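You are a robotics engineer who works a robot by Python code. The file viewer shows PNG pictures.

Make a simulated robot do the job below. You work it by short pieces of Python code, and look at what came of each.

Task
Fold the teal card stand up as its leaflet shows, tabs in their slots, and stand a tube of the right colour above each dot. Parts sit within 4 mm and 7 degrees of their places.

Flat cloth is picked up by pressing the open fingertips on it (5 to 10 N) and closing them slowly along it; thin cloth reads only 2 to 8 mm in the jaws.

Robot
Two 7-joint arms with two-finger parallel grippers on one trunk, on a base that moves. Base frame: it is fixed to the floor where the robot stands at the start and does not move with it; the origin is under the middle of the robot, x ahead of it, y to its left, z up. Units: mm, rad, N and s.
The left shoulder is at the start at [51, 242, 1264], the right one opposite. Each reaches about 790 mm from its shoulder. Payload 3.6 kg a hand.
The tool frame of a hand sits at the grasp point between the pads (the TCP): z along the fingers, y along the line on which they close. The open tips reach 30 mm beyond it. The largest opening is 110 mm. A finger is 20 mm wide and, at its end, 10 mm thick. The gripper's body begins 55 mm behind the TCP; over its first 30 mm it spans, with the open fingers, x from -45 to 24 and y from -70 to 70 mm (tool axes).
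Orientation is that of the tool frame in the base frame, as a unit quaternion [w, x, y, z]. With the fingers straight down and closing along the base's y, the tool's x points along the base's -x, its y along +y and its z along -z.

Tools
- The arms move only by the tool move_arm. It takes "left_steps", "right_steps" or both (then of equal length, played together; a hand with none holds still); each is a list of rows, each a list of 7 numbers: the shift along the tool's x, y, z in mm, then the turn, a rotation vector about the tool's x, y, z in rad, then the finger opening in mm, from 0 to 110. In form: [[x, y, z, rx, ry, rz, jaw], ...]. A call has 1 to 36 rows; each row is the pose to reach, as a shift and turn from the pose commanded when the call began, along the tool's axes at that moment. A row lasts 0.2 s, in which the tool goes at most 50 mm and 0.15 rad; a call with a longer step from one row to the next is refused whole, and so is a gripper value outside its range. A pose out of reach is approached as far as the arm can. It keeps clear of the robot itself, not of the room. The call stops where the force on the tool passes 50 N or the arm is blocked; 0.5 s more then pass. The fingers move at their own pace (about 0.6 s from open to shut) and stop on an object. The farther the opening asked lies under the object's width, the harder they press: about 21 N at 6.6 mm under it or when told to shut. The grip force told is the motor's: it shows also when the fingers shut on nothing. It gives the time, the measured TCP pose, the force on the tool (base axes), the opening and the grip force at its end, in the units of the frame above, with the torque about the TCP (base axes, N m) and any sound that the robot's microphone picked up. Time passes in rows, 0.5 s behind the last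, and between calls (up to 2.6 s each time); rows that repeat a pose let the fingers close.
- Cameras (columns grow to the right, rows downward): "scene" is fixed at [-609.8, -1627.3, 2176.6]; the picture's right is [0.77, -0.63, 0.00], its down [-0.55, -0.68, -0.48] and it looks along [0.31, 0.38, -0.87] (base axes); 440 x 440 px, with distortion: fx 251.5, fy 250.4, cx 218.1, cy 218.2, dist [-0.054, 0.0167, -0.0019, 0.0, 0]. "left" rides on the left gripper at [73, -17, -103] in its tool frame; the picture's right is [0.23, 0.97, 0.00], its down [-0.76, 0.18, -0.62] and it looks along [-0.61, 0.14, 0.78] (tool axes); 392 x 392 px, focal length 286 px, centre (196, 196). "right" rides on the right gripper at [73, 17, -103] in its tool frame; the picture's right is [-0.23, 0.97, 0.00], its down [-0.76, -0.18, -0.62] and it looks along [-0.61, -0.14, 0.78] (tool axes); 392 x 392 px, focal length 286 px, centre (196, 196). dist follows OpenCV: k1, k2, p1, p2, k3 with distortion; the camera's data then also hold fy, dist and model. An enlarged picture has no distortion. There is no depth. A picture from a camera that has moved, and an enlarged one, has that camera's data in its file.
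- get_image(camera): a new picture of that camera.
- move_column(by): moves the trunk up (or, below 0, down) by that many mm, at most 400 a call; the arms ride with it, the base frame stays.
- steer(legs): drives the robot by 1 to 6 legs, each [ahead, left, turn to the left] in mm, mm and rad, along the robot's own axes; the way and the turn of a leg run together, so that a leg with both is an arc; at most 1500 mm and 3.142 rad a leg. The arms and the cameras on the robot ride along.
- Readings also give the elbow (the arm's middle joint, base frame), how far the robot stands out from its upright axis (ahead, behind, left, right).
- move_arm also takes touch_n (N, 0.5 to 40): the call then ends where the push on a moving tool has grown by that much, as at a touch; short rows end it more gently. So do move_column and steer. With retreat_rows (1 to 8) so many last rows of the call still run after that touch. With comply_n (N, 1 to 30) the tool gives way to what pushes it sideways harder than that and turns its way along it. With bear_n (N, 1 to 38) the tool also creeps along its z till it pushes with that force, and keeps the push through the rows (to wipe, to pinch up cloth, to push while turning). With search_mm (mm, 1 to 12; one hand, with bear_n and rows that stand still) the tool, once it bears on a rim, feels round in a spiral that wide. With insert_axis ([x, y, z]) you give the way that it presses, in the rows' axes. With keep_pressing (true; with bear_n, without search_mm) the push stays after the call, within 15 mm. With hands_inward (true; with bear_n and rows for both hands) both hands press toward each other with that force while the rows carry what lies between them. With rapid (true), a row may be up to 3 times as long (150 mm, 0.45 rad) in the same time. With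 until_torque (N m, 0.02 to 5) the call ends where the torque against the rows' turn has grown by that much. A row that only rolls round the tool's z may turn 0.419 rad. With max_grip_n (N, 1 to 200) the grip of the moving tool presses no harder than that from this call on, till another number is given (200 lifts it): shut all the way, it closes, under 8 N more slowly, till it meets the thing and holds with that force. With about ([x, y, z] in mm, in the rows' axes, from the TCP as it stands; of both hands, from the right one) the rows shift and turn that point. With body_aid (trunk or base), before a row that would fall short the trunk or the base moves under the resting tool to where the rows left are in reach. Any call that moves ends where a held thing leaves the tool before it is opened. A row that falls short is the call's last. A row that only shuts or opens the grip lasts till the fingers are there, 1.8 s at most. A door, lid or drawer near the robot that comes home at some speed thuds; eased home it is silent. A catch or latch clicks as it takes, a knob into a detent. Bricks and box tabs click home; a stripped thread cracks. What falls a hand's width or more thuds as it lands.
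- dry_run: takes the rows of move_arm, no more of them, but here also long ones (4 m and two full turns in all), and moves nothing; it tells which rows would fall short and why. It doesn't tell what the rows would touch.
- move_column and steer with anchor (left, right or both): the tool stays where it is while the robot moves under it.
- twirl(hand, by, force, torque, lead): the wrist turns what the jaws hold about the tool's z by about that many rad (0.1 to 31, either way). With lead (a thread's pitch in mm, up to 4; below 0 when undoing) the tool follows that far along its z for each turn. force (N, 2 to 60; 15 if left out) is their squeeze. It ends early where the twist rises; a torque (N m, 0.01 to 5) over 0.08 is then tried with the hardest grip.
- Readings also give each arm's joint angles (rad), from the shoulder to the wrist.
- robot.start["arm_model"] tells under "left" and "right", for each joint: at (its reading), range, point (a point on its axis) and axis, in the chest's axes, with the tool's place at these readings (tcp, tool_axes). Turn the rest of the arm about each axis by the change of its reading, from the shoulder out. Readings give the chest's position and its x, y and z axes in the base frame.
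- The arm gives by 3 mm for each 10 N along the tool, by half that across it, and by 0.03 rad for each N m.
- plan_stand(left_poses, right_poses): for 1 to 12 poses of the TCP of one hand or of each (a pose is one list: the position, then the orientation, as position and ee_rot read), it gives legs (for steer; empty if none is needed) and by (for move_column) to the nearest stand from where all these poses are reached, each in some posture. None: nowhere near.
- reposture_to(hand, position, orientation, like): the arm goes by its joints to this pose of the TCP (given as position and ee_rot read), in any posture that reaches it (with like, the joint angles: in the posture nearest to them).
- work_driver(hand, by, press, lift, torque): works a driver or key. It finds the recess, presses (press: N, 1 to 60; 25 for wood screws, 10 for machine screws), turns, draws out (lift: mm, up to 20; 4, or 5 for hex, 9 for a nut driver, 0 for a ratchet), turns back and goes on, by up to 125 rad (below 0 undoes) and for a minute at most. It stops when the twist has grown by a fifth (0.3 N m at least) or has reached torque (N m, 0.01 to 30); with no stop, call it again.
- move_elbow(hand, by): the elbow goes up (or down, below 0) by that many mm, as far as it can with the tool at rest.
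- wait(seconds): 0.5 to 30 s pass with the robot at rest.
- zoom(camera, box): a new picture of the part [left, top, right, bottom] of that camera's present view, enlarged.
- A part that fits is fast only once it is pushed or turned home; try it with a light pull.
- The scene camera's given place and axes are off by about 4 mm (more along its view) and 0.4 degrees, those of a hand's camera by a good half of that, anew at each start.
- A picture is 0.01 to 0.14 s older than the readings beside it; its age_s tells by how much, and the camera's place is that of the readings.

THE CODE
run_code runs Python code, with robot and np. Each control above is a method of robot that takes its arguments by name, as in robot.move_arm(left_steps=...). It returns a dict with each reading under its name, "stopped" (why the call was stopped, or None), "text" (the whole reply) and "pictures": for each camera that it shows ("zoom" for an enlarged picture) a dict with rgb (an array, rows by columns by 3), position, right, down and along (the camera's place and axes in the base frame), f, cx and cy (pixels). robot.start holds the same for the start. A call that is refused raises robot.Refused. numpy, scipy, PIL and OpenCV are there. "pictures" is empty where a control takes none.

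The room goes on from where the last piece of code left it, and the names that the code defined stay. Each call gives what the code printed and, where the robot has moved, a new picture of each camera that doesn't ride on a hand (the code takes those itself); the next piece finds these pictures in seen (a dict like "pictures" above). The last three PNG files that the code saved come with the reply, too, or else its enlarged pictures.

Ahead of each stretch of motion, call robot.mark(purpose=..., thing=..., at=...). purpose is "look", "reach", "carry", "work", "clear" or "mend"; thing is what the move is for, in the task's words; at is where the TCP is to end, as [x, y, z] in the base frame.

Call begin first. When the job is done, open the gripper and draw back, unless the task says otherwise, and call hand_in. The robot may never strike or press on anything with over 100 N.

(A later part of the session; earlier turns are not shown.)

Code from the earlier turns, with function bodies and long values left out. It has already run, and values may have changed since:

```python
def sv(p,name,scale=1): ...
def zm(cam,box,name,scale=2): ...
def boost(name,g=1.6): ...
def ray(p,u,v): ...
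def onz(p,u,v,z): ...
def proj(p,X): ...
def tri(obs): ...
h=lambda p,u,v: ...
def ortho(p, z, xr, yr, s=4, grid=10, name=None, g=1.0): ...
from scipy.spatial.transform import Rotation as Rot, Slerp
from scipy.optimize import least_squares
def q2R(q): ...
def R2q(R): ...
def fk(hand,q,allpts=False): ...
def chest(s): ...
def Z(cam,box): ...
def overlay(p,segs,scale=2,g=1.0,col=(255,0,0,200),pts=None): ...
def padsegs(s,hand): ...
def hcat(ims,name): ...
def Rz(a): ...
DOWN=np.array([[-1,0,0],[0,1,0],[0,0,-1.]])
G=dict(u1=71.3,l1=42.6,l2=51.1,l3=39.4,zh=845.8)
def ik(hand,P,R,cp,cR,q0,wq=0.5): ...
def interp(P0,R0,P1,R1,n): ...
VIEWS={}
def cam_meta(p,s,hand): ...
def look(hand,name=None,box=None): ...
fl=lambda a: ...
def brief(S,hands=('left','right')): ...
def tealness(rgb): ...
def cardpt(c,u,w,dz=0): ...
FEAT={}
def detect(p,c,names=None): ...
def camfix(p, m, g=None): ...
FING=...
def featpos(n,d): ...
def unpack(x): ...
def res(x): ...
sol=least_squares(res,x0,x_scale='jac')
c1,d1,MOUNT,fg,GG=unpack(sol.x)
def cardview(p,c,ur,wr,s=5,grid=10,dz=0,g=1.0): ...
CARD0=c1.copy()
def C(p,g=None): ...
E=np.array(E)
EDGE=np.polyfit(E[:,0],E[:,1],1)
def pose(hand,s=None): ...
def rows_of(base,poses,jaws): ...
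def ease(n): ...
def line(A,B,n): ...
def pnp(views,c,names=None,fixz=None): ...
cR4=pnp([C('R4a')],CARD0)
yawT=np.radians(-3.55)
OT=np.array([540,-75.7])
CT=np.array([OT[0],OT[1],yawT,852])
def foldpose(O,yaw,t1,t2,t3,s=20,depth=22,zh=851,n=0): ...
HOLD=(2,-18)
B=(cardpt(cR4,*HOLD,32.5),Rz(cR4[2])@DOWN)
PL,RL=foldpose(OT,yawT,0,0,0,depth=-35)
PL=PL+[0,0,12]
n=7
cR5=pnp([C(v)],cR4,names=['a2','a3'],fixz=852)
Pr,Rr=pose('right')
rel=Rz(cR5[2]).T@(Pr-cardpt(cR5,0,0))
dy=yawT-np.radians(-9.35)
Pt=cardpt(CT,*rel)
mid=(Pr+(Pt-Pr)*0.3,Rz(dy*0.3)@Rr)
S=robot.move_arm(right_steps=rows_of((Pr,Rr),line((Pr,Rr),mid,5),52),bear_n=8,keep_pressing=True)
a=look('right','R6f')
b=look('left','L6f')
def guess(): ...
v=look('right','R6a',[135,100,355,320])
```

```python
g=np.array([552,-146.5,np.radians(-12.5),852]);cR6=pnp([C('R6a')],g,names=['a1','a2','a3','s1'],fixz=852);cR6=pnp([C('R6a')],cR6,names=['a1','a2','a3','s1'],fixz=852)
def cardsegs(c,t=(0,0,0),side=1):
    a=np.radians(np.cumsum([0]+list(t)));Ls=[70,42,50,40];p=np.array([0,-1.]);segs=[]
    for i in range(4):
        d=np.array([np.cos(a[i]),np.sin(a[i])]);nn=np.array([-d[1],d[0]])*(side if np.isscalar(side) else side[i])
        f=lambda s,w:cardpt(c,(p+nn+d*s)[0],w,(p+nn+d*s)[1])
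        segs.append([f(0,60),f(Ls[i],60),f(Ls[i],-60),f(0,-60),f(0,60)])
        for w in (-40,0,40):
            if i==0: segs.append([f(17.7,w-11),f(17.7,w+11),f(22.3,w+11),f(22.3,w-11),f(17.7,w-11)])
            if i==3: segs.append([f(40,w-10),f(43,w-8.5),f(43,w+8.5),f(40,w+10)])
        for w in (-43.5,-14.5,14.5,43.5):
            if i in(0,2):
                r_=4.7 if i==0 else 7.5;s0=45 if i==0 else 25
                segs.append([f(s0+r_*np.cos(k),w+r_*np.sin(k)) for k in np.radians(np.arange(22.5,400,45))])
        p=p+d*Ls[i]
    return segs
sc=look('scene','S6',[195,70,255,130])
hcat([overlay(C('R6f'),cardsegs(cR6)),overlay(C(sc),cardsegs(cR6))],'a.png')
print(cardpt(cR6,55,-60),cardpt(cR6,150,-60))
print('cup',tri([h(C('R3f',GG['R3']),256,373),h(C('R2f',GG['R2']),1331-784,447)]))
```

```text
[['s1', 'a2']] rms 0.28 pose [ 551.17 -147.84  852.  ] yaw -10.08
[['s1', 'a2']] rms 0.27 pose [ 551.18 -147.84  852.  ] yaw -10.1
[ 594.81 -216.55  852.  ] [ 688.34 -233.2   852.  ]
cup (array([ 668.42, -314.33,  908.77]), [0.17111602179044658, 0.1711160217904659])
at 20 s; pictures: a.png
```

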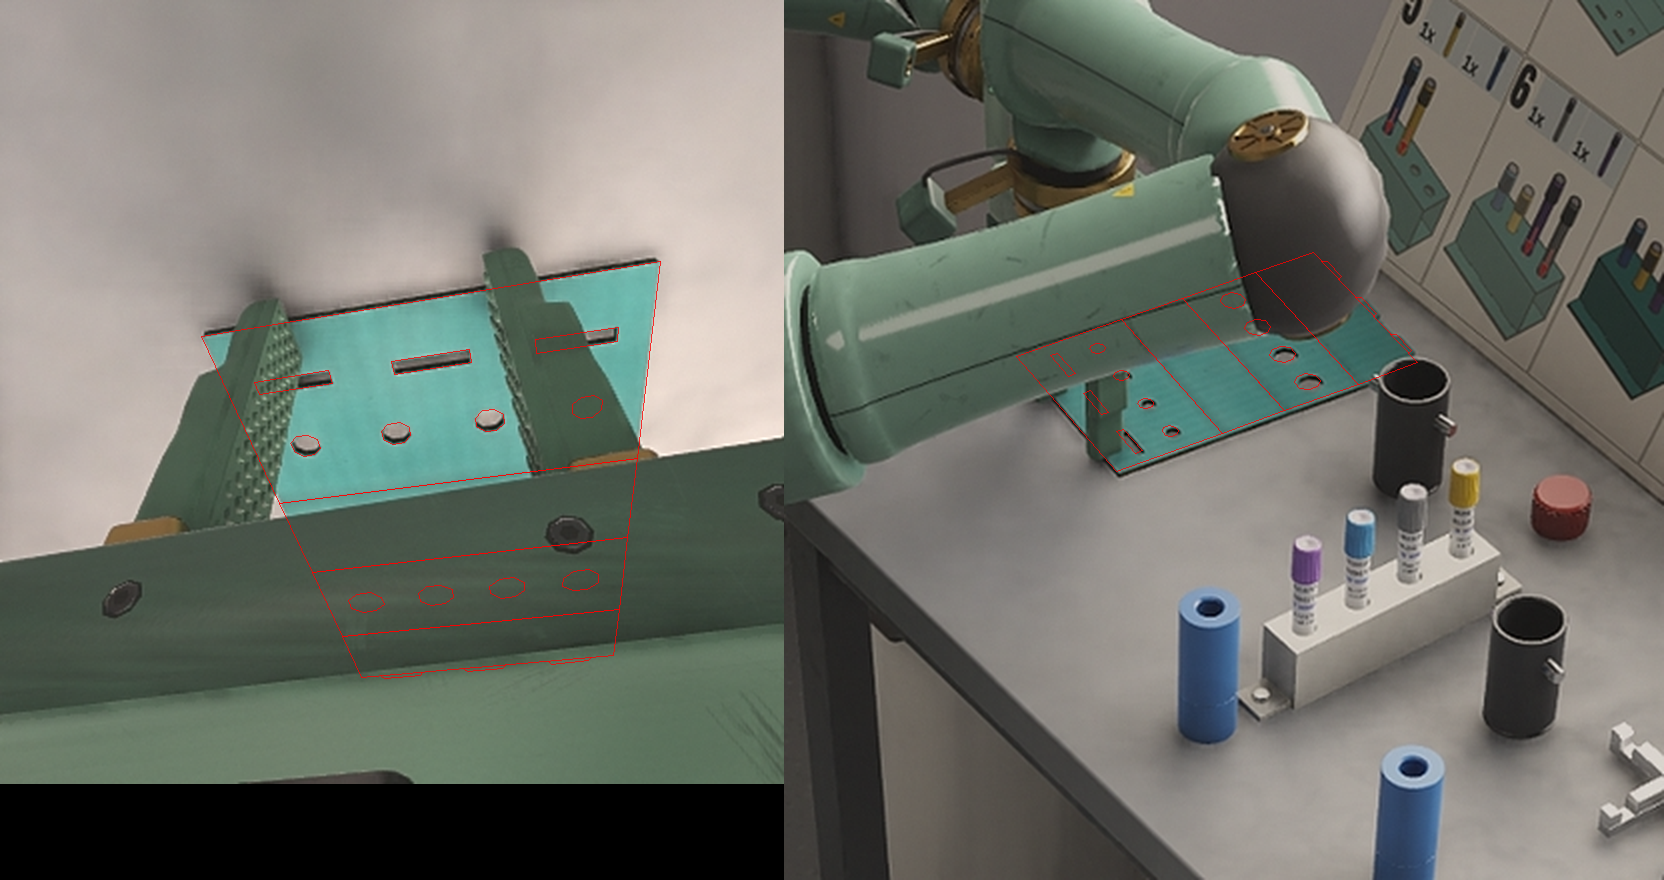

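```python
def hop(A,B,n,hgt):
    out=[];rv=Rot.from_matrix(A[1].T@B[1]).as_rotvec()
    for t,e in zip(np.linspace(0,1,n+1)[1:],ease(n)):
        out.append((A[0]+(B[0]-A[0])*e+[0,0,hgt*max(0,np.sin(np.pi*t))**0.7],A[1]@Rot.from_rotvec(rv*e).as_matrix()))
    return out
OT=np.array([545,-76.0]);CT=np.array([OT[0],OT[1],yawT,852])
A=pose('right');B=(cardpt(cR6,100,-76,30.5),Rz(cR6[2]+np.pi/2)@DOWN)
rw=rows_of(A,hop(A,B,16,18),np.interp(np.arange(16),[2,12],[52,72]))
print(robot.dry_run(right_steps=rw)['text'])
robot.mark(purpose='reach',thing='teal card stand',at=fl(B[0]))
S=robot.move_arm(right_steps=rw);brief(S,['right'])
a=look('right','R7f');v=look('right','R7a',[85,60,325,300])
hcat([overlay(C('R7f'),cardsegs(cR6)),overlay(C(v),cardsegs(cR6)+padsegs(S,'right'))],'a.png')
```

```text
every row is in reach
t 24.4 stopped None
right [635.1, -239.7, 881.2] [0.001, -0.642, 0.767, 0.003] F [0.8, -1.1, -0.5] M [-0.02, -0.03, 0.02] w 72.4 g 0.0 q [1.965, 0.885, -1.639, 1.868, 2.25, -1.895, 0.194]
right joints allow a turn about the tool's z of [3.142, -3.84]
at 24 s; pictures: scene, a.png
```

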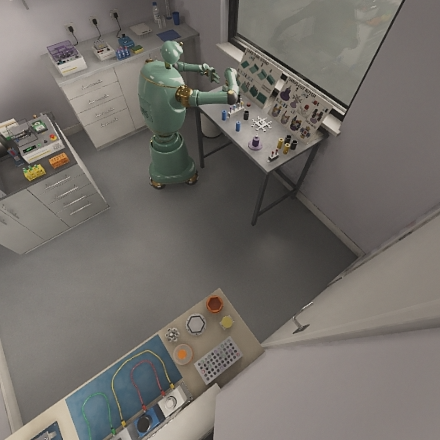

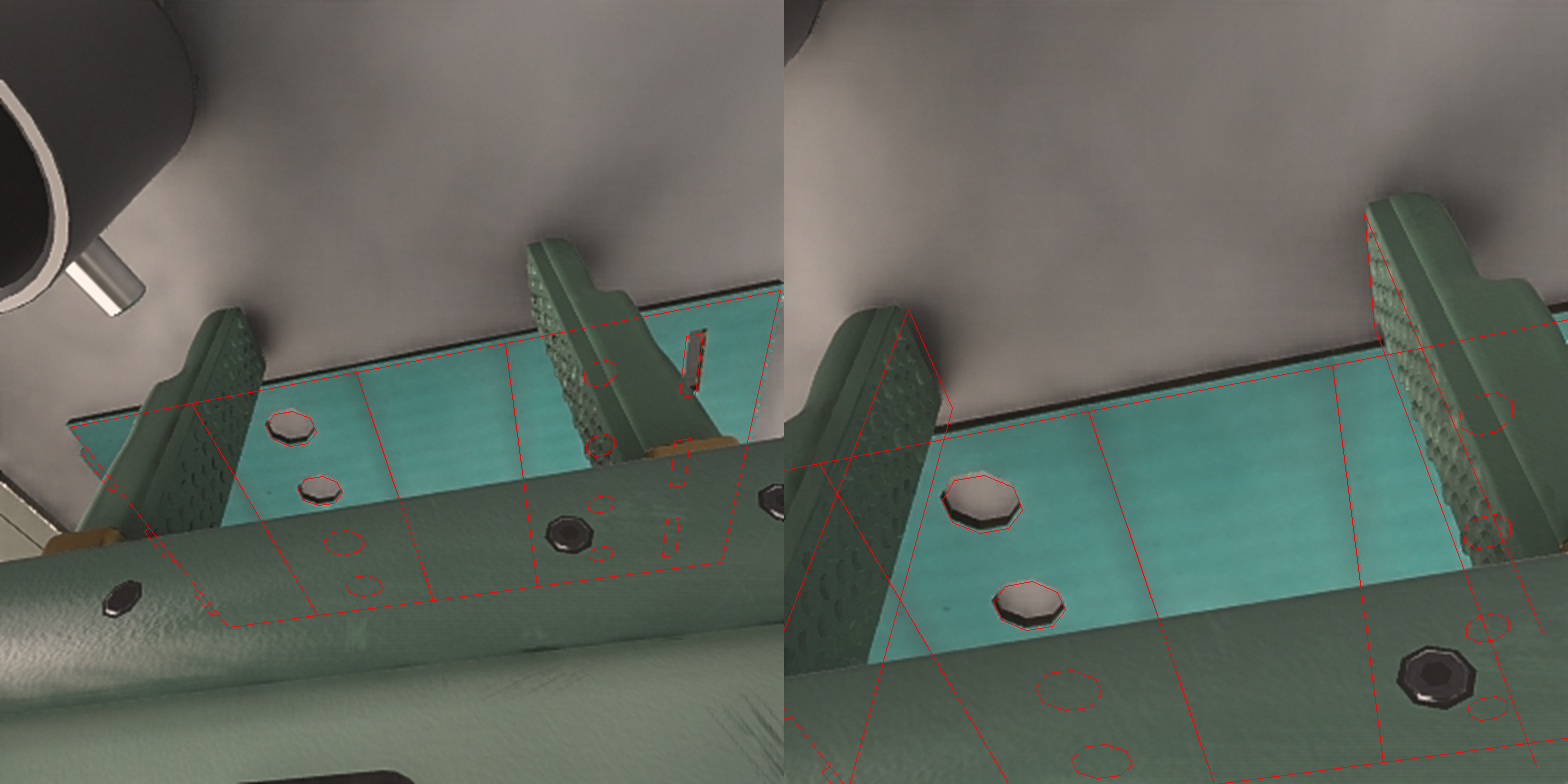

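```python
A=pose('right');B=(cardpt(CT,100,-70,0),Rz(yawT+np.pi/2)@DOWN);B[0][2]=A[0][2]
robot.mark(purpose='work',thing='teal card stand',at=fl(B[0]))
S=robot.move_arm(right_steps=rows_of(A,[A]+line(A,B,12),72),bear_n=3);brief(S,['right'])
a=look('right','R8f');b=look('left','L8f')
hcat([overlay(C(a),cardsegs(CT)),overlay(C(b),cardsegs(CT))],'a.png')
```

```text
t 27.4 stopped None
right [640.9, -152.2, 879.7] [-0.002, -0.686, 0.727, -0.002] F [-0.2, -1.0, 2.0] M [0.0, -0.05, -0.1] w 72.3 g 0.0 q [1.963, 0.639, -1.639, 1.798, 2.246, -1.881, 0.244]
right joints allow a turn about the tool's z of [3.316, -3.84]
at 27 s; pictures: scene, a.png
```

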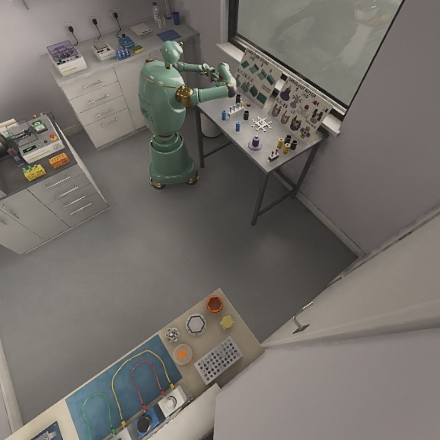

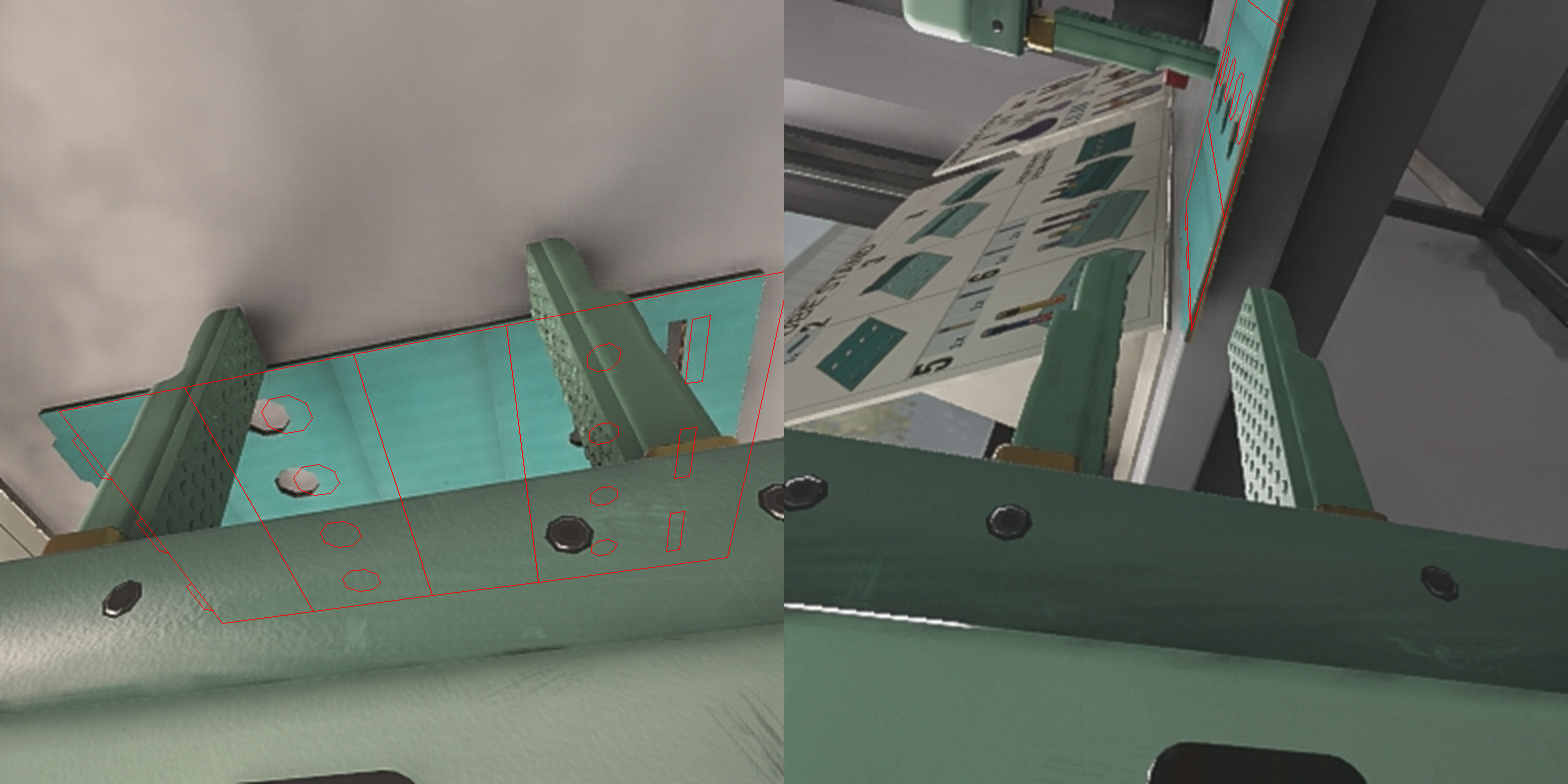

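```python
def fitpts(obs,c,fix=(0,0,0,0)):
    def f(x): return np.r_[np.concatenate([(proj(p,cardpt(x,*uw))-np.array(px)/2)*1000/p['f'] for p,uw,px in obs]),(x-c)*np.array(fix)]
    s=least_squares(f,c,x_scale='jac');print('rms',round(np.sqrt(np.mean(s.fun**2)),2),'pose',s.x[[0,1,3]],'yaw',round(np.degrees(s.x[2]),2));return s.x
p=C('R8f');cR8=fitpts([(p,(202,-60),(40,414)),(p,(0,-60),(764,274)),(p,(137,-14.5),(298,483))],CT)
a=look('left','L8a',[170,85,265,180]);b=look('left','L8b',[190,0,285,95])
hcat([overlay(C(a),cardsegs(cR8),g=1.6),overlay(C(b),cardsegs(cR8),g=1.6)],'a.png')
hcat([overlay(C(a),[],g=1.6),overlay(C(b),[],g=1.6)],'b.png')
```

```text
rms 0.19 pose [551.11 -76.97 852.09] yaw -3.51
at 27 s; pictures: a.png, b.png
```

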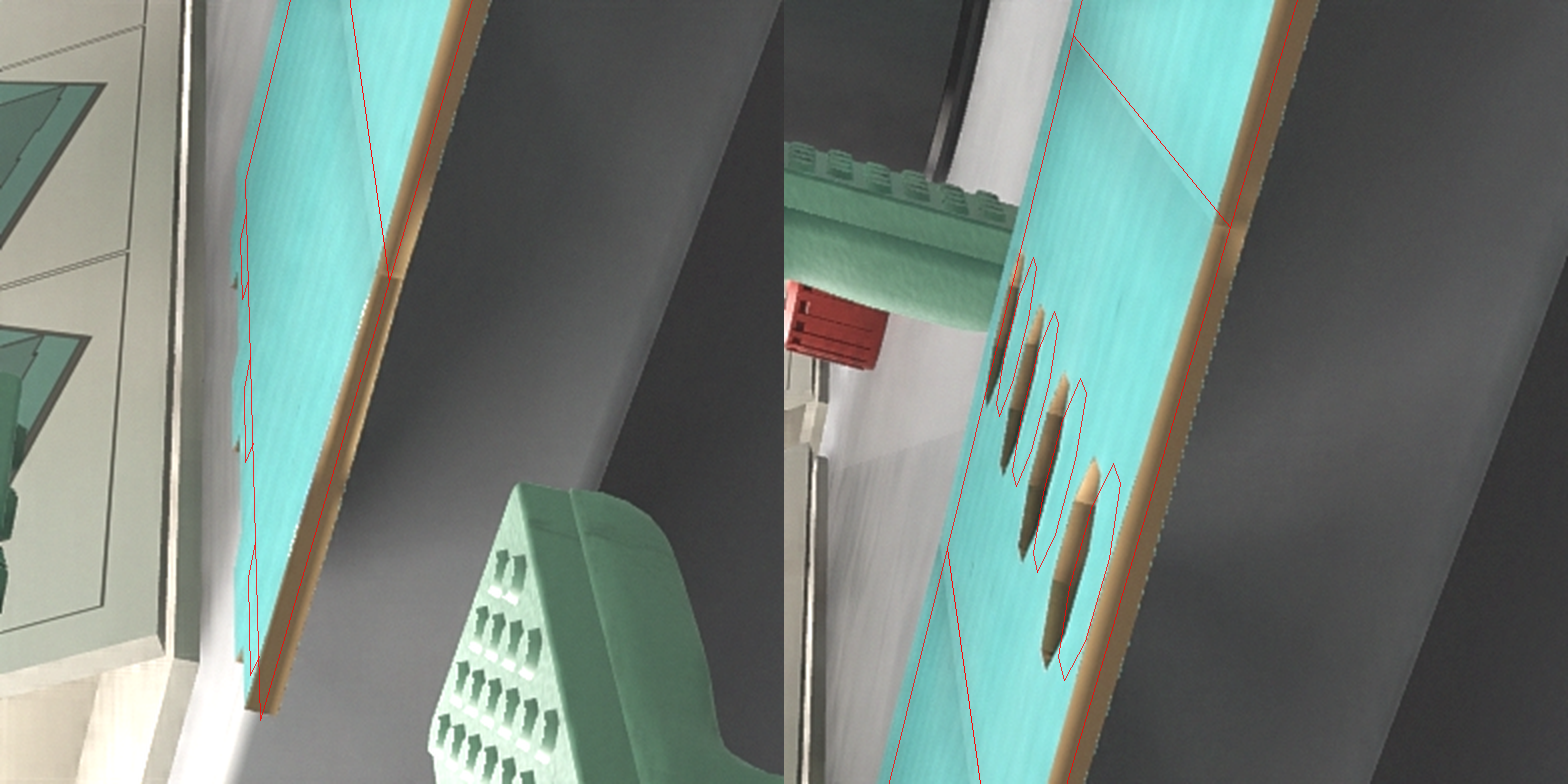

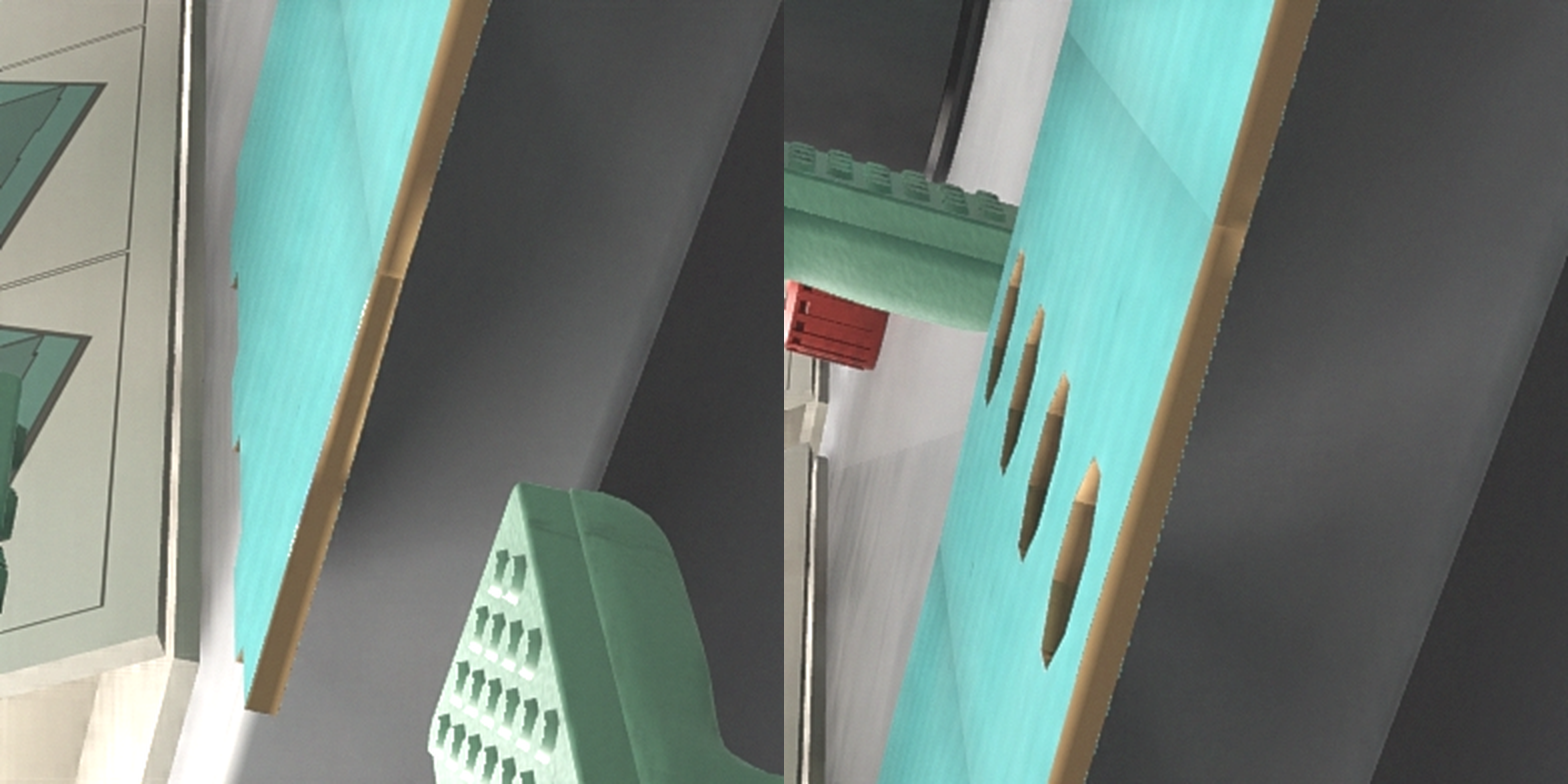

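```python
pa_,pb_=C('L8a'),C('L8b')
cL8=fitpts([(pa_,(202,60),(245,709)),(pa_,(202,60,-2),(278,714)),(pa_,(162,60),(375,274)),(pa_,(162,60,-2),(404,278)),(pb_,(112,60),(1214-784,225)),(pb_,(137,43.5),(1071-784,563)),(pb_,(137,14.5),(1043-784,466)),(pb_,(137,-14.5),(1022-784,390)),(pb_,(137,-43.5),(1005-784,327))],cR8)
A=pose('right');B=(cardpt(cR8,2.5,-18,32),Rz(cR8[2])@DOWN);n=16
rw=rows_of(A,hop(A,B,n,20),np.interp(np.arange(n),[2,12],[72,52]))
AL=pose('left');M_=foldpose(cL8,cL8[2],0,0,0,depth=-15,zh=cL8[3]-1.3);BL=foldpose(cL8,cL8[2],0,0,0,depth=21,zh=cL8[3]-1.3)
def bez(A,M,B,n):
    rv=Rot.from_matrix(A[1].T@B[1]).as_rotvec()
    return [((1-t)**2*A[0]+2*t*(1-t)*np.array(M)+t*t*B[0],A[1]@Rot.from_rotvec(rv*t).as_matrix()) for t in ease(n)]
lw=rows_of(AL,[AL]*6+bez(AL,M_[0],BL,n-6),np.interp(np.arange(n),[6,12],[30,22]))
robot.mark(purpose='reach',thing='teal card stand',at=fl(cardpt(cR8,2.5,-18,30)))
S=robot.move_arm(right_steps=rw,left_steps=lw);brief(S)
S=robot.move_arm(right_steps=[[0,0,0,0,0,0,52]]*6,bear_n=18,keep_pressing=True);brief(S)
print('left target',BL[0])
a=look('right','R9f');b=look('left','L9f')
hcat([overlay(C(a),cardsegs(cR8)),overlay(C(b),cardsegs(cL8))],'a.png')
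v=look('right','R9a',[135,100,355,320]);cR9=pnp([C(v)],cR8,names=['a2','a3'],fixz=852)
```

```text
rms 1.0 pose [550.83 -77.18 853.14] yaw -3.88
t 31.6 stopped None
left [737.7, -20.9, 852.9] [0.024, -0.021, -0.706, 0.707] F [-0.9, 0.3, 0.4] M [0.02, -0.02, -0.05] w 22.8 g 0.1 q [1.375, 0.305, -1.29, 0.949, -0.674, 1.208, 2.609]
right [552.1, -95.7, 882.2] [0.0, 0.033, 0.999, 0.002] F [-1.0, 0.7, 0.3] M [-0.03, -0.03, 0.01] w 51.8 g 0.0 q [2.295, 0.499, -1.967, 2.087, 2.246, -1.464, 1.963]
left joints allow a turn about the tool's z of [5.76, -1.047]
right joints allow a turn about the tool's z of [1.745, -5.76]
t 33.2 stopped None
left [737.5, -22.0, 855.0] [0.023, -0.022, -0.706, 0.707] F [0.2, 0.0, 0.0] M [0.02, -0.03, -0.02] w 22.8 g 0.1 q [1.375, 0.305, -1.29, 0.949, -0.674, 1.21, 2.609]
right [552.1, -95.4, 881.9] [0.004, 0.034, 0.999, 0.0] F [-1.2, -1.5, 18.5] M [-0.25, 0.0, -0.06] w 51.9 g 0.8 q [2.293, 0.494, -1.97, 2.086, 2.239, -1.464, 1.965]
left_mean force [-0.11, 0.13, -0.06]
right_mean force [-1.48, -1.16, 16.23]
right_still pressing with 18
right joints allow a turn about the tool's z of [1.571, -5.76]
left target [737.08 -20.63 851.84]
[['a2', 'a3']] rms 0.2 pose [552.64 -75.05 852.  ] yaw -3.61
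at 33 s; pictures: scene, a.png
```

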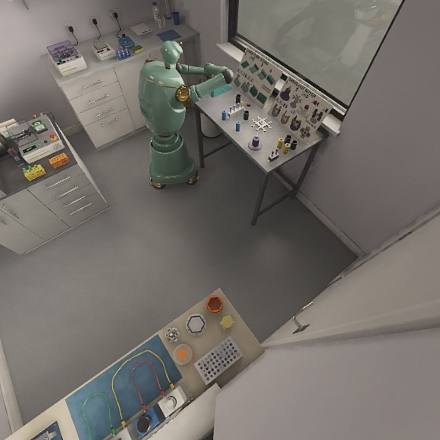

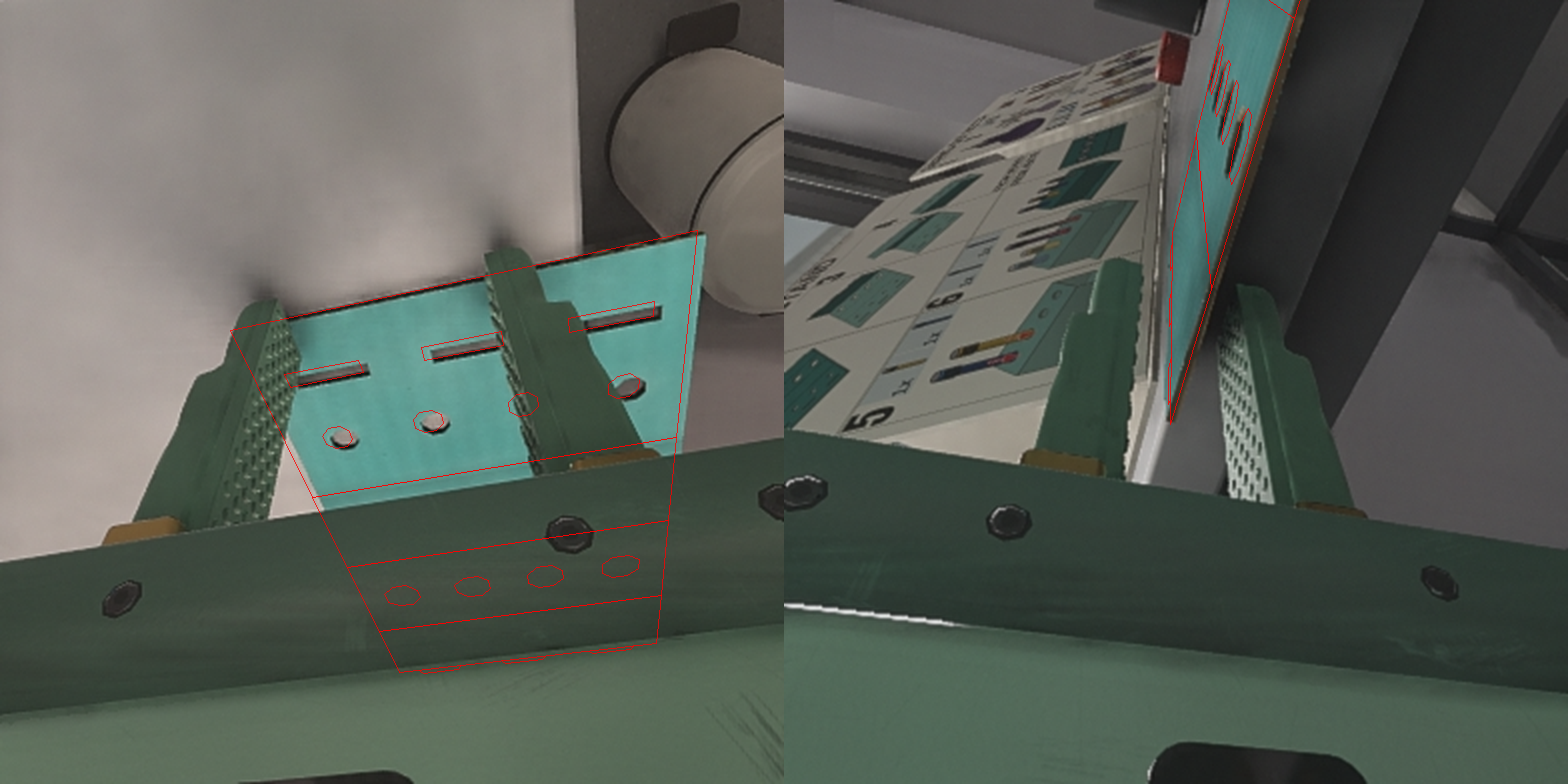

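```python
a=look('left','L9a',[160,120,260,220]);b=look('left','L9b',[180,0,280,100])
hcat([overlay(C(a),[],g=1.6),overlay(C(b),[],g=1.6)],'b.png')
hcat([overlay(C(a),cardsegs(cL8)+padsegs(S,'left'),g=1.6),overlay(C(b),cardsegs(cL8),g=1.6)],'a.png')
```

```text
at 33 s; pictures: b.png, a.png
```

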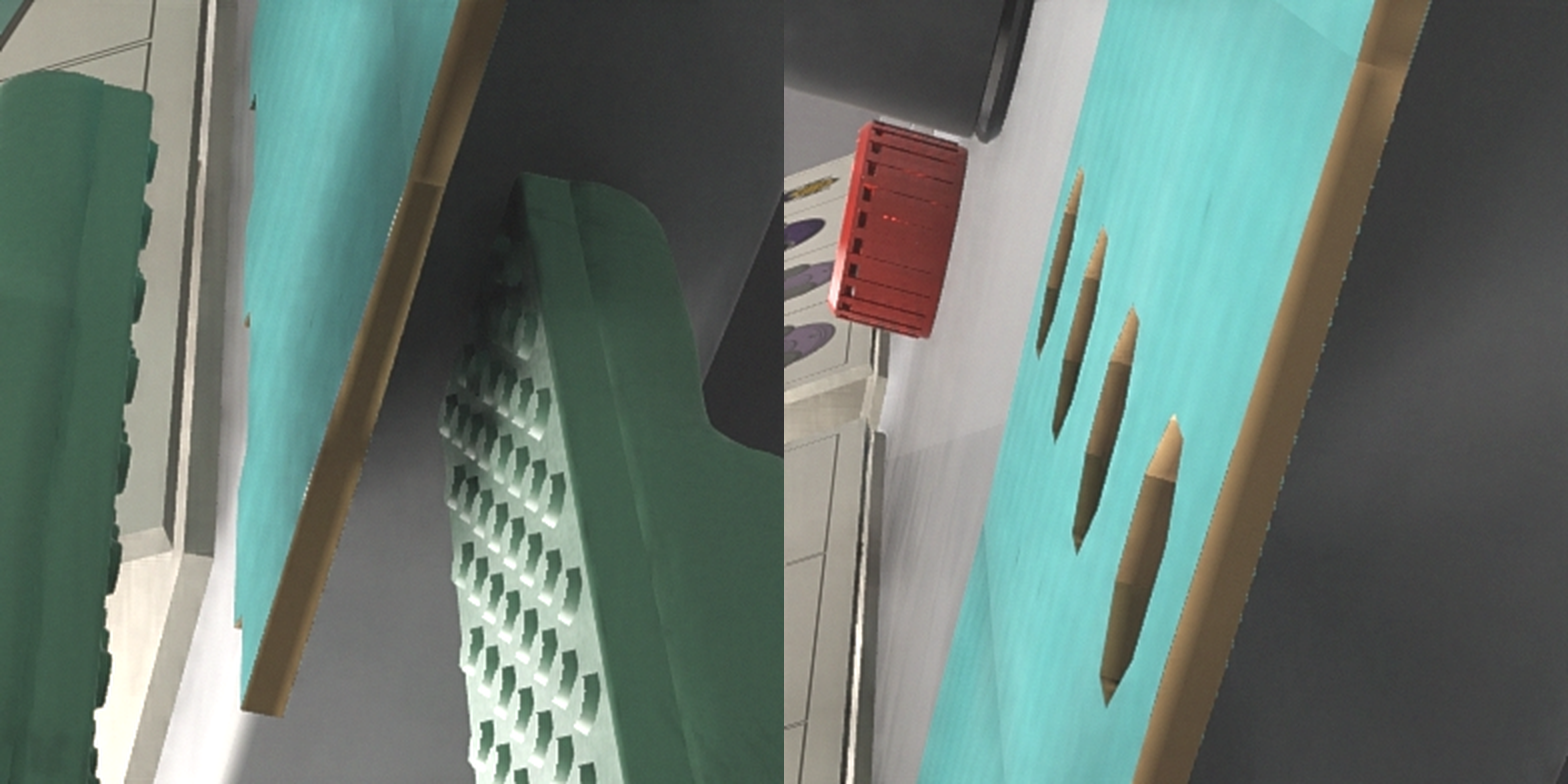

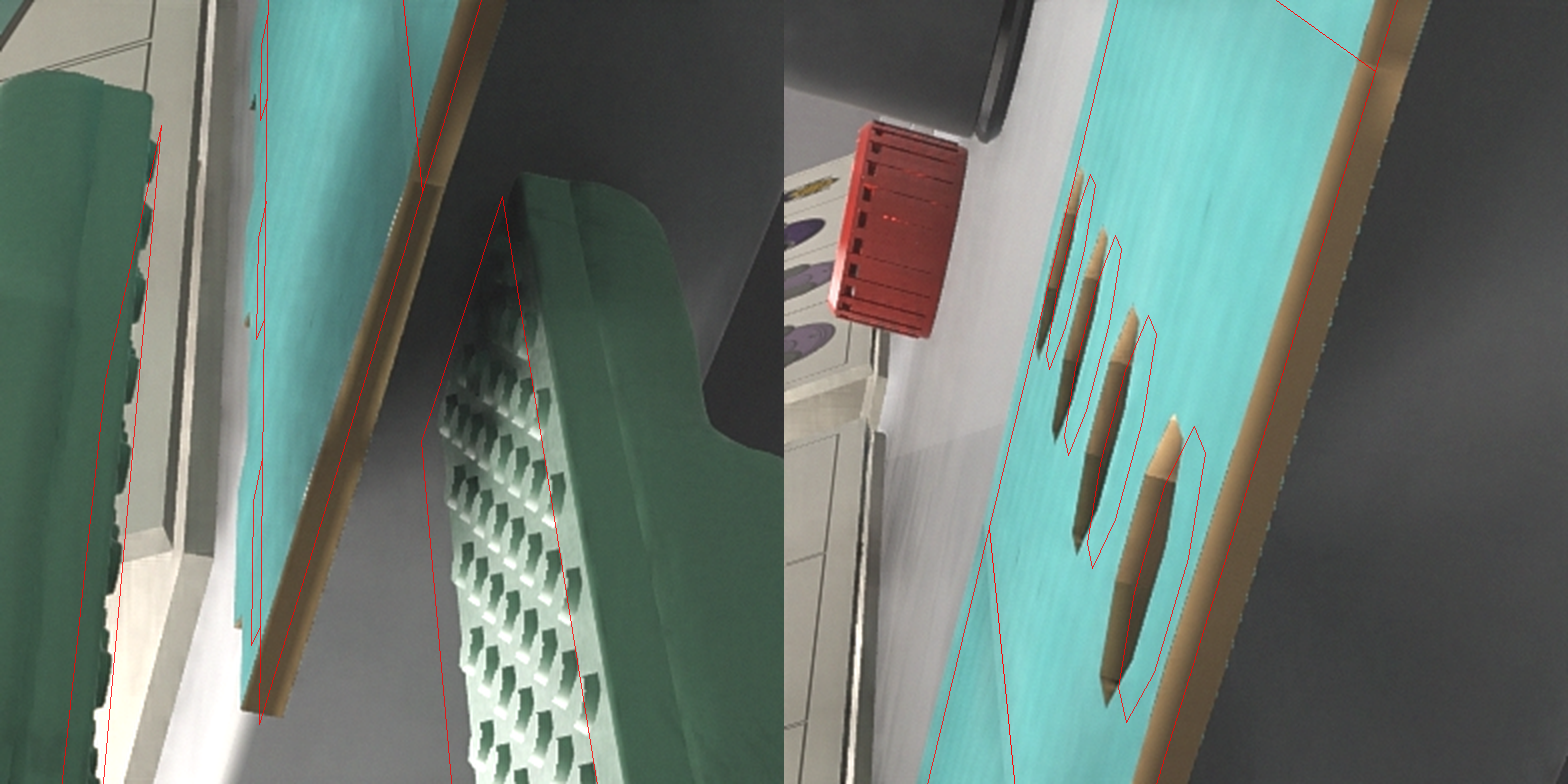

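```python
FING+= [('L9a',1,1,524,173),('L9a',1,-1,438,428),('L9a',-1,1,153,92),('L8a',1,1,516,483),('L8a',1,-1,427,748),('R7a',-1,1,116,305),('R7a',-1,-1,157,400),('R7a',1,1,582,203)]
def res2(x):
    r=res(x);c,d,M,fg,GG=unpack(x)
    k=len(r)-(18+42+18)-3;r[k:k+3]=(fg-[9.8,0.8,29.8])/[0.3,0.4,0.4]
    return np.r_[r,(d[0]-40)/.02,(d[1]-29)/.02,(d[3]-136.7)/.05]
sol=least_squares(res2,sol.x,x_scale='jac');c1,d1,MOUNT,fg,GG=unpack(sol.x)
np.set_printoptions(precision=4);print(sol.cost,len(sol.fun),c1,d1,MOUNT,fg,sep='\n');np.set_printoptions(precision=2)
pa_,pb_=C('L9a'),C('L9b')
ob=[(pa_,(202,60,0),(241,709)),(pa_,(202,60,-2),(284,717)),(pa_,(162,60,0),(408,180)),(pa_,(162,60,-2),(445,186)),(pb_,(112,60,0),(1357-784,62)),(pb_,(137,43.5,0),(1141-784,561)),(pb_,(137,14.5,0),(1106-784,430)),(pb_,(137,-14.5,0),(1080-784,335)),(pb_,(137,-43.5,0),(1060-784,262))]
cL9=fitpts(ob,cL8)
def fit6(ob,c,ref=(182,50,0)):
    X0=cardpt(c,*ref)
    def T(x,uw): return X0+x[:3]+Rot.from_rotvec(x[3:]).apply(cardpt(c,*uw)-X0)
    s=least_squares(lambda x:np.concatenate([(proj(p,T(x,uw))-np.array(px)/2)*1000/p['f'] for p,uw,px in ob]),np.zeros(6),x_scale='jac')
    print('rms',np.sqrt(np.mean(s.fun**2)),X0+s.x[:3],np.degrees(s.x[3:]));return s.x
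fit6(ob,cL9)
P,R=pose('left');print('panel mid in tool',R.T@(cardpt(cL9,182,60,-1)-P))
cR9=pnp([C('R9a')],cR9,names=['a2','a3'],fixz=852)
```

```text
155.70179216061953
252
[ 554.8096 -166.088    -0.1656  852.6051]
[ 39.9961  29.0051  44.6648 136.7095]
{'left': array([ 1.5905, -2.4736, -0.701 , -0.0002,  0.0014,  0.0029]), 'right': array([ 0.6402,  2.6247,  1.5359, -0.0015,  0.0002,  0.0001]), 'scene': array([ 1.5101,  1.2747, -0.7444,  0.0009,  0.0021,  0.0025])}
[10.131   0.8135 29.7153]
rms 1.18 pose [550.55 -75.96 853.92] yaw -4.2
rms 1.2144706710717108 [735.74 -39.46 853.94] [-0.18 -0.08  0.01]
panel mid in tool [0.56 2.1  7.5 ]
[['a2', 'a3']] rms 0.41 pose [552.73 -74.92 852.  ] yaw -3.62
at 33 s; pictures: none, as the robot has not moved
```

```python
CL=np.array([550.5,-76.9,np.radians(-3.7),853.9])
robot.mark(purpose='reach',thing='tab panel of the card stand',at=fl(pose('left')[0]+[0,0,-1.8]))
S=robot.move_arm(left_steps=[[0.3,1.8,0,0,0,0,14],[0.5,1.8,0,0,0,0,0],[0.5,1.8,0,0,0,0,0],[0.5,1.8,0,0,0,0,0]]);brief(S)
P,R=pose('left');print(Rz(CL[2]).T@(P-cardpt(CL,0,0,-1)))
a=look('left','L10a',[160,120,260,220]);b=look('left','L10f')
hcat([overlay(C(a),cardsegs(CL),g=1.6),overlay(C(b),cardsegs(CL),g=1.6)],'a.png')
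```

```text
t 34.6 stopped None
left [737.7, -21.1, 851.5] [0.023, -0.023, -0.706, 0.707] F [-0.5, 0.4, 0.2] M [0.04, -0.01, -0.01] w 1.9 g 20.8 q [1.374, 0.302, -1.292, 0.941, -0.674, 1.215, 2.602]
right [552.2, -95.4, 881.9] [0.004, 0.034, 0.999, 0.0] F [-2.2, -1.9, 18.7] M [-0.22, -0.02, -0.05] w 51.9 g 0.2 q [2.293, 0.494, -1.97, 2.086, 2.239, -1.464, 1.967]
left_mean force [0.99, 0.34, 0.04]
right_mean force [-2.02, -1.98, 18.91]
right_still pressing with 18
left joints allow a turn about the tool's z of [5.76, -1.047]
[183.21  67.76  -1.4 ]
at 35 s; pictures: scene, a.png
```

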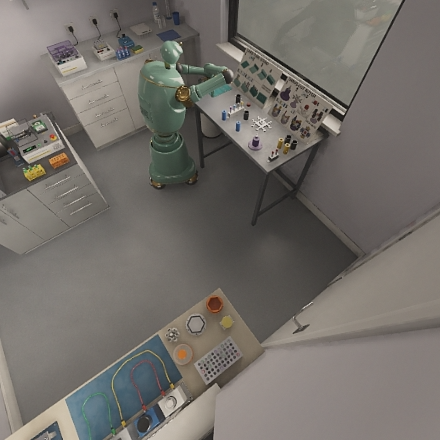

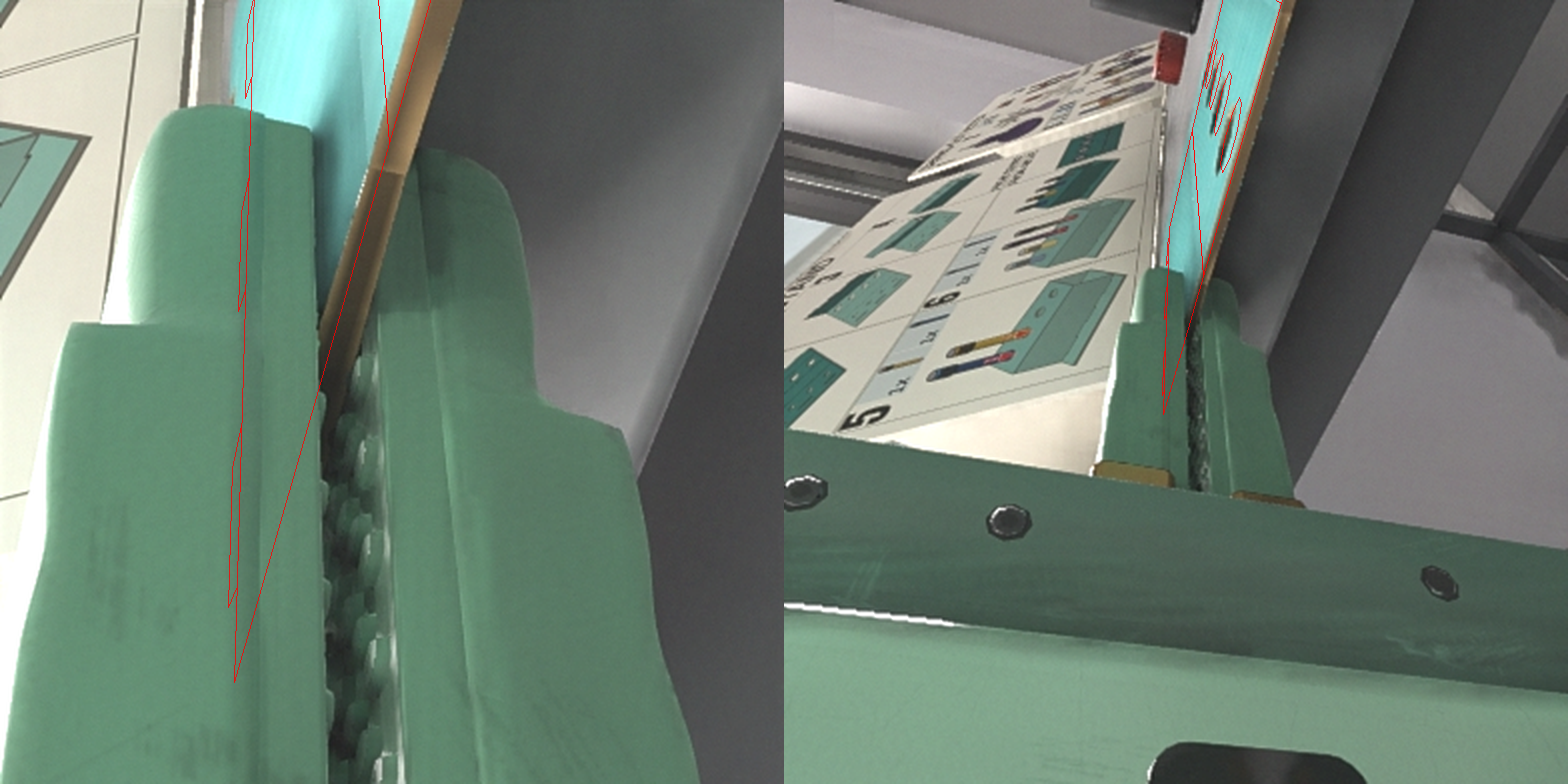

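```python
def tool_ray(name,u,v):
    p=C(name);o,d=ray(p,u/2,v/2);return p['R'].T@(o-p['T']),p['R'].T@d
o,d=tool_ray('L10a',386,172);hx=o+d*(7.5-o[2])/d[2];print('hinge 3 in tool',hx)
CL=np.array([551.3,-76.9,np.radians(-3.7),852.5]);SS=float(np.clip(hx[0],19.5,21))
def FP(t,du=0,dw=0,dz=0):
    P,R=foldpose(CL,CL[2],*t,s=SS,depth=22.3,zh=CL[3]-1);return P+Rz(CL[2])@np.array([du,dw,dz]),R
LC=FP((0,0,0))
def trap(n,k=2):
    v=np.ones(n);v[:k]=np.arange(1,k+1)/(k+1);v[-k:]=np.arange(k,0,-1)/(k+1);return np.cumsum(v)/v.sum()
def lmove(poses,jaw,**kw):
    global LC,S
    S=robot.move_arm(left_steps=rows_of(LC,poses,jaw),**kw);LC=poses[-1];brief(S);print('cmd',LC[0])
ps=[FP((0,0,92*t),dz=0.7*min(1,3*t)) for t in trap(15)]
robot.mark(purpose='work',thing='tab panel of the card stand',at=fl(ps[-1][0]))
lmove(ps,0)
def shots(k,t,g=1.4):
    a=look('right','R%df'%k);b=look('left','L%df'%k);s=look('scene','S%d'%k,[190,65,250,125])
    hcat([overlay(C(a),cardsegs(cR9,t,side=(1,0,0,0))),overlay(C(b),cardsegs(CL,t,side=0),g=g)],'a.png');overlay(s,[]).save('b.png')
shots(11,(0,0,92))
```

```text
hinge 3 in tool [19.66 -2.18  7.5 ]
t 37.9 stopped None
left [717.0, -18.8, 873.4] [0.494, 0.524, 0.474, -0.508] F [1.9, 0.2, 2.6] M [-0.07, 0.07, 0.01] w 1.9 g 21.1 q [1.258, 0.351, -1.058, 1.15, -0.93, 1.155, 1.213]
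right [552.3, -95.3, 881.9] [0.004, 0.033, 0.999, 0.001] F [-2.1, -2.6, 19.3] M [-0.23, 0.04, -0.04] w 51.9 g 0.8 q [2.293, 0.494, -1.969, 2.086, 2.241, -1.464, 1.965]
right_still pressing with 18
left joints allow a turn about the tool's z of [4.189, -2.618]
cmd [716.65 -19.75 871.85]
at 38 s; pictures: scene, a.png, b.png
```

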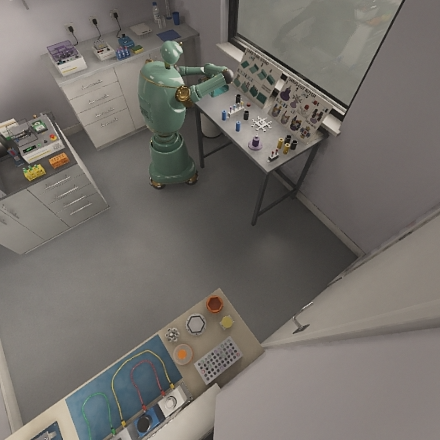

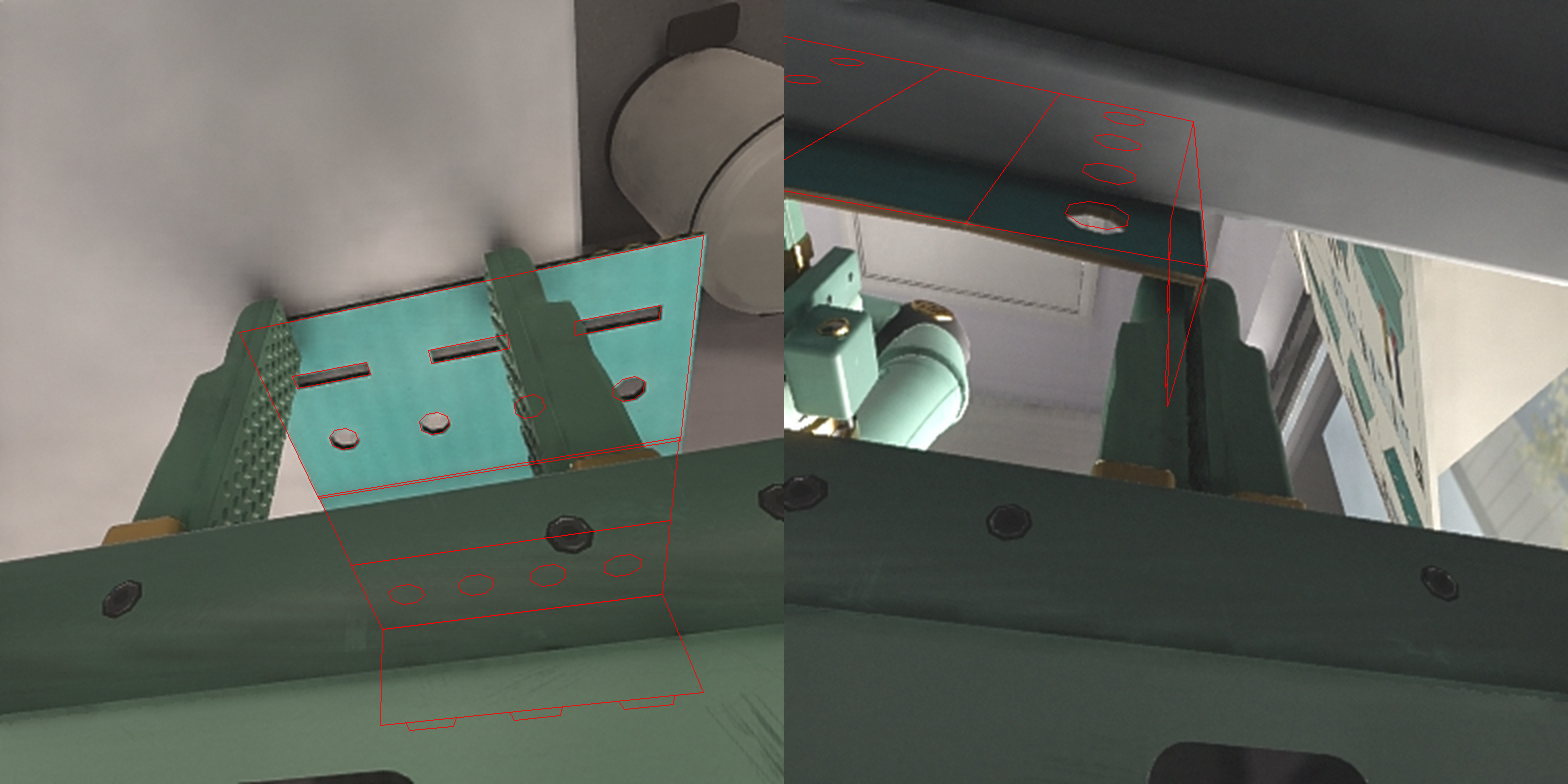

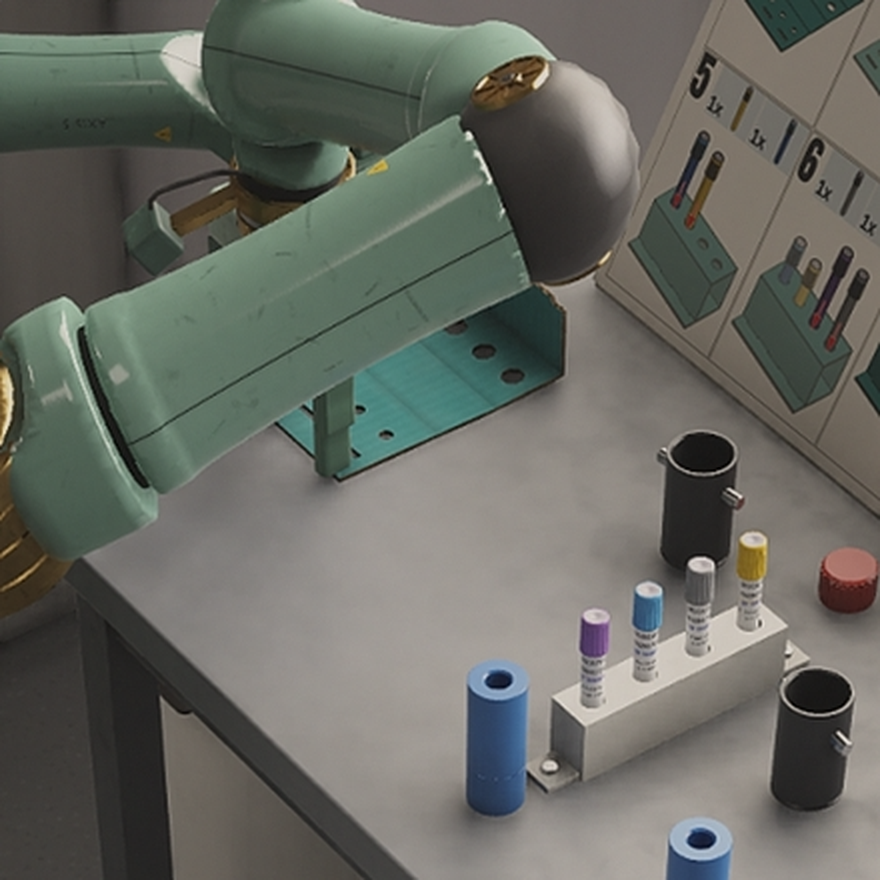

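```python
a=look('left','L11a',[160,120,260,220]);b=look('left','L11b',[0,20,230,250])
hcat([overlay(C(a),[],g=2.5),overlay(C(b),[],g=2.5)],'a.png')
s=look('scene','S11a',[205,78,235,108]);hcat([overlay(C(s),cardsegs(cR9,(0,0,92),side=0),g=1.5),overlay(C(s),[],g=1.5)],'b.png')
```

```text
at 38 s; pictures: a.png, b.png
```

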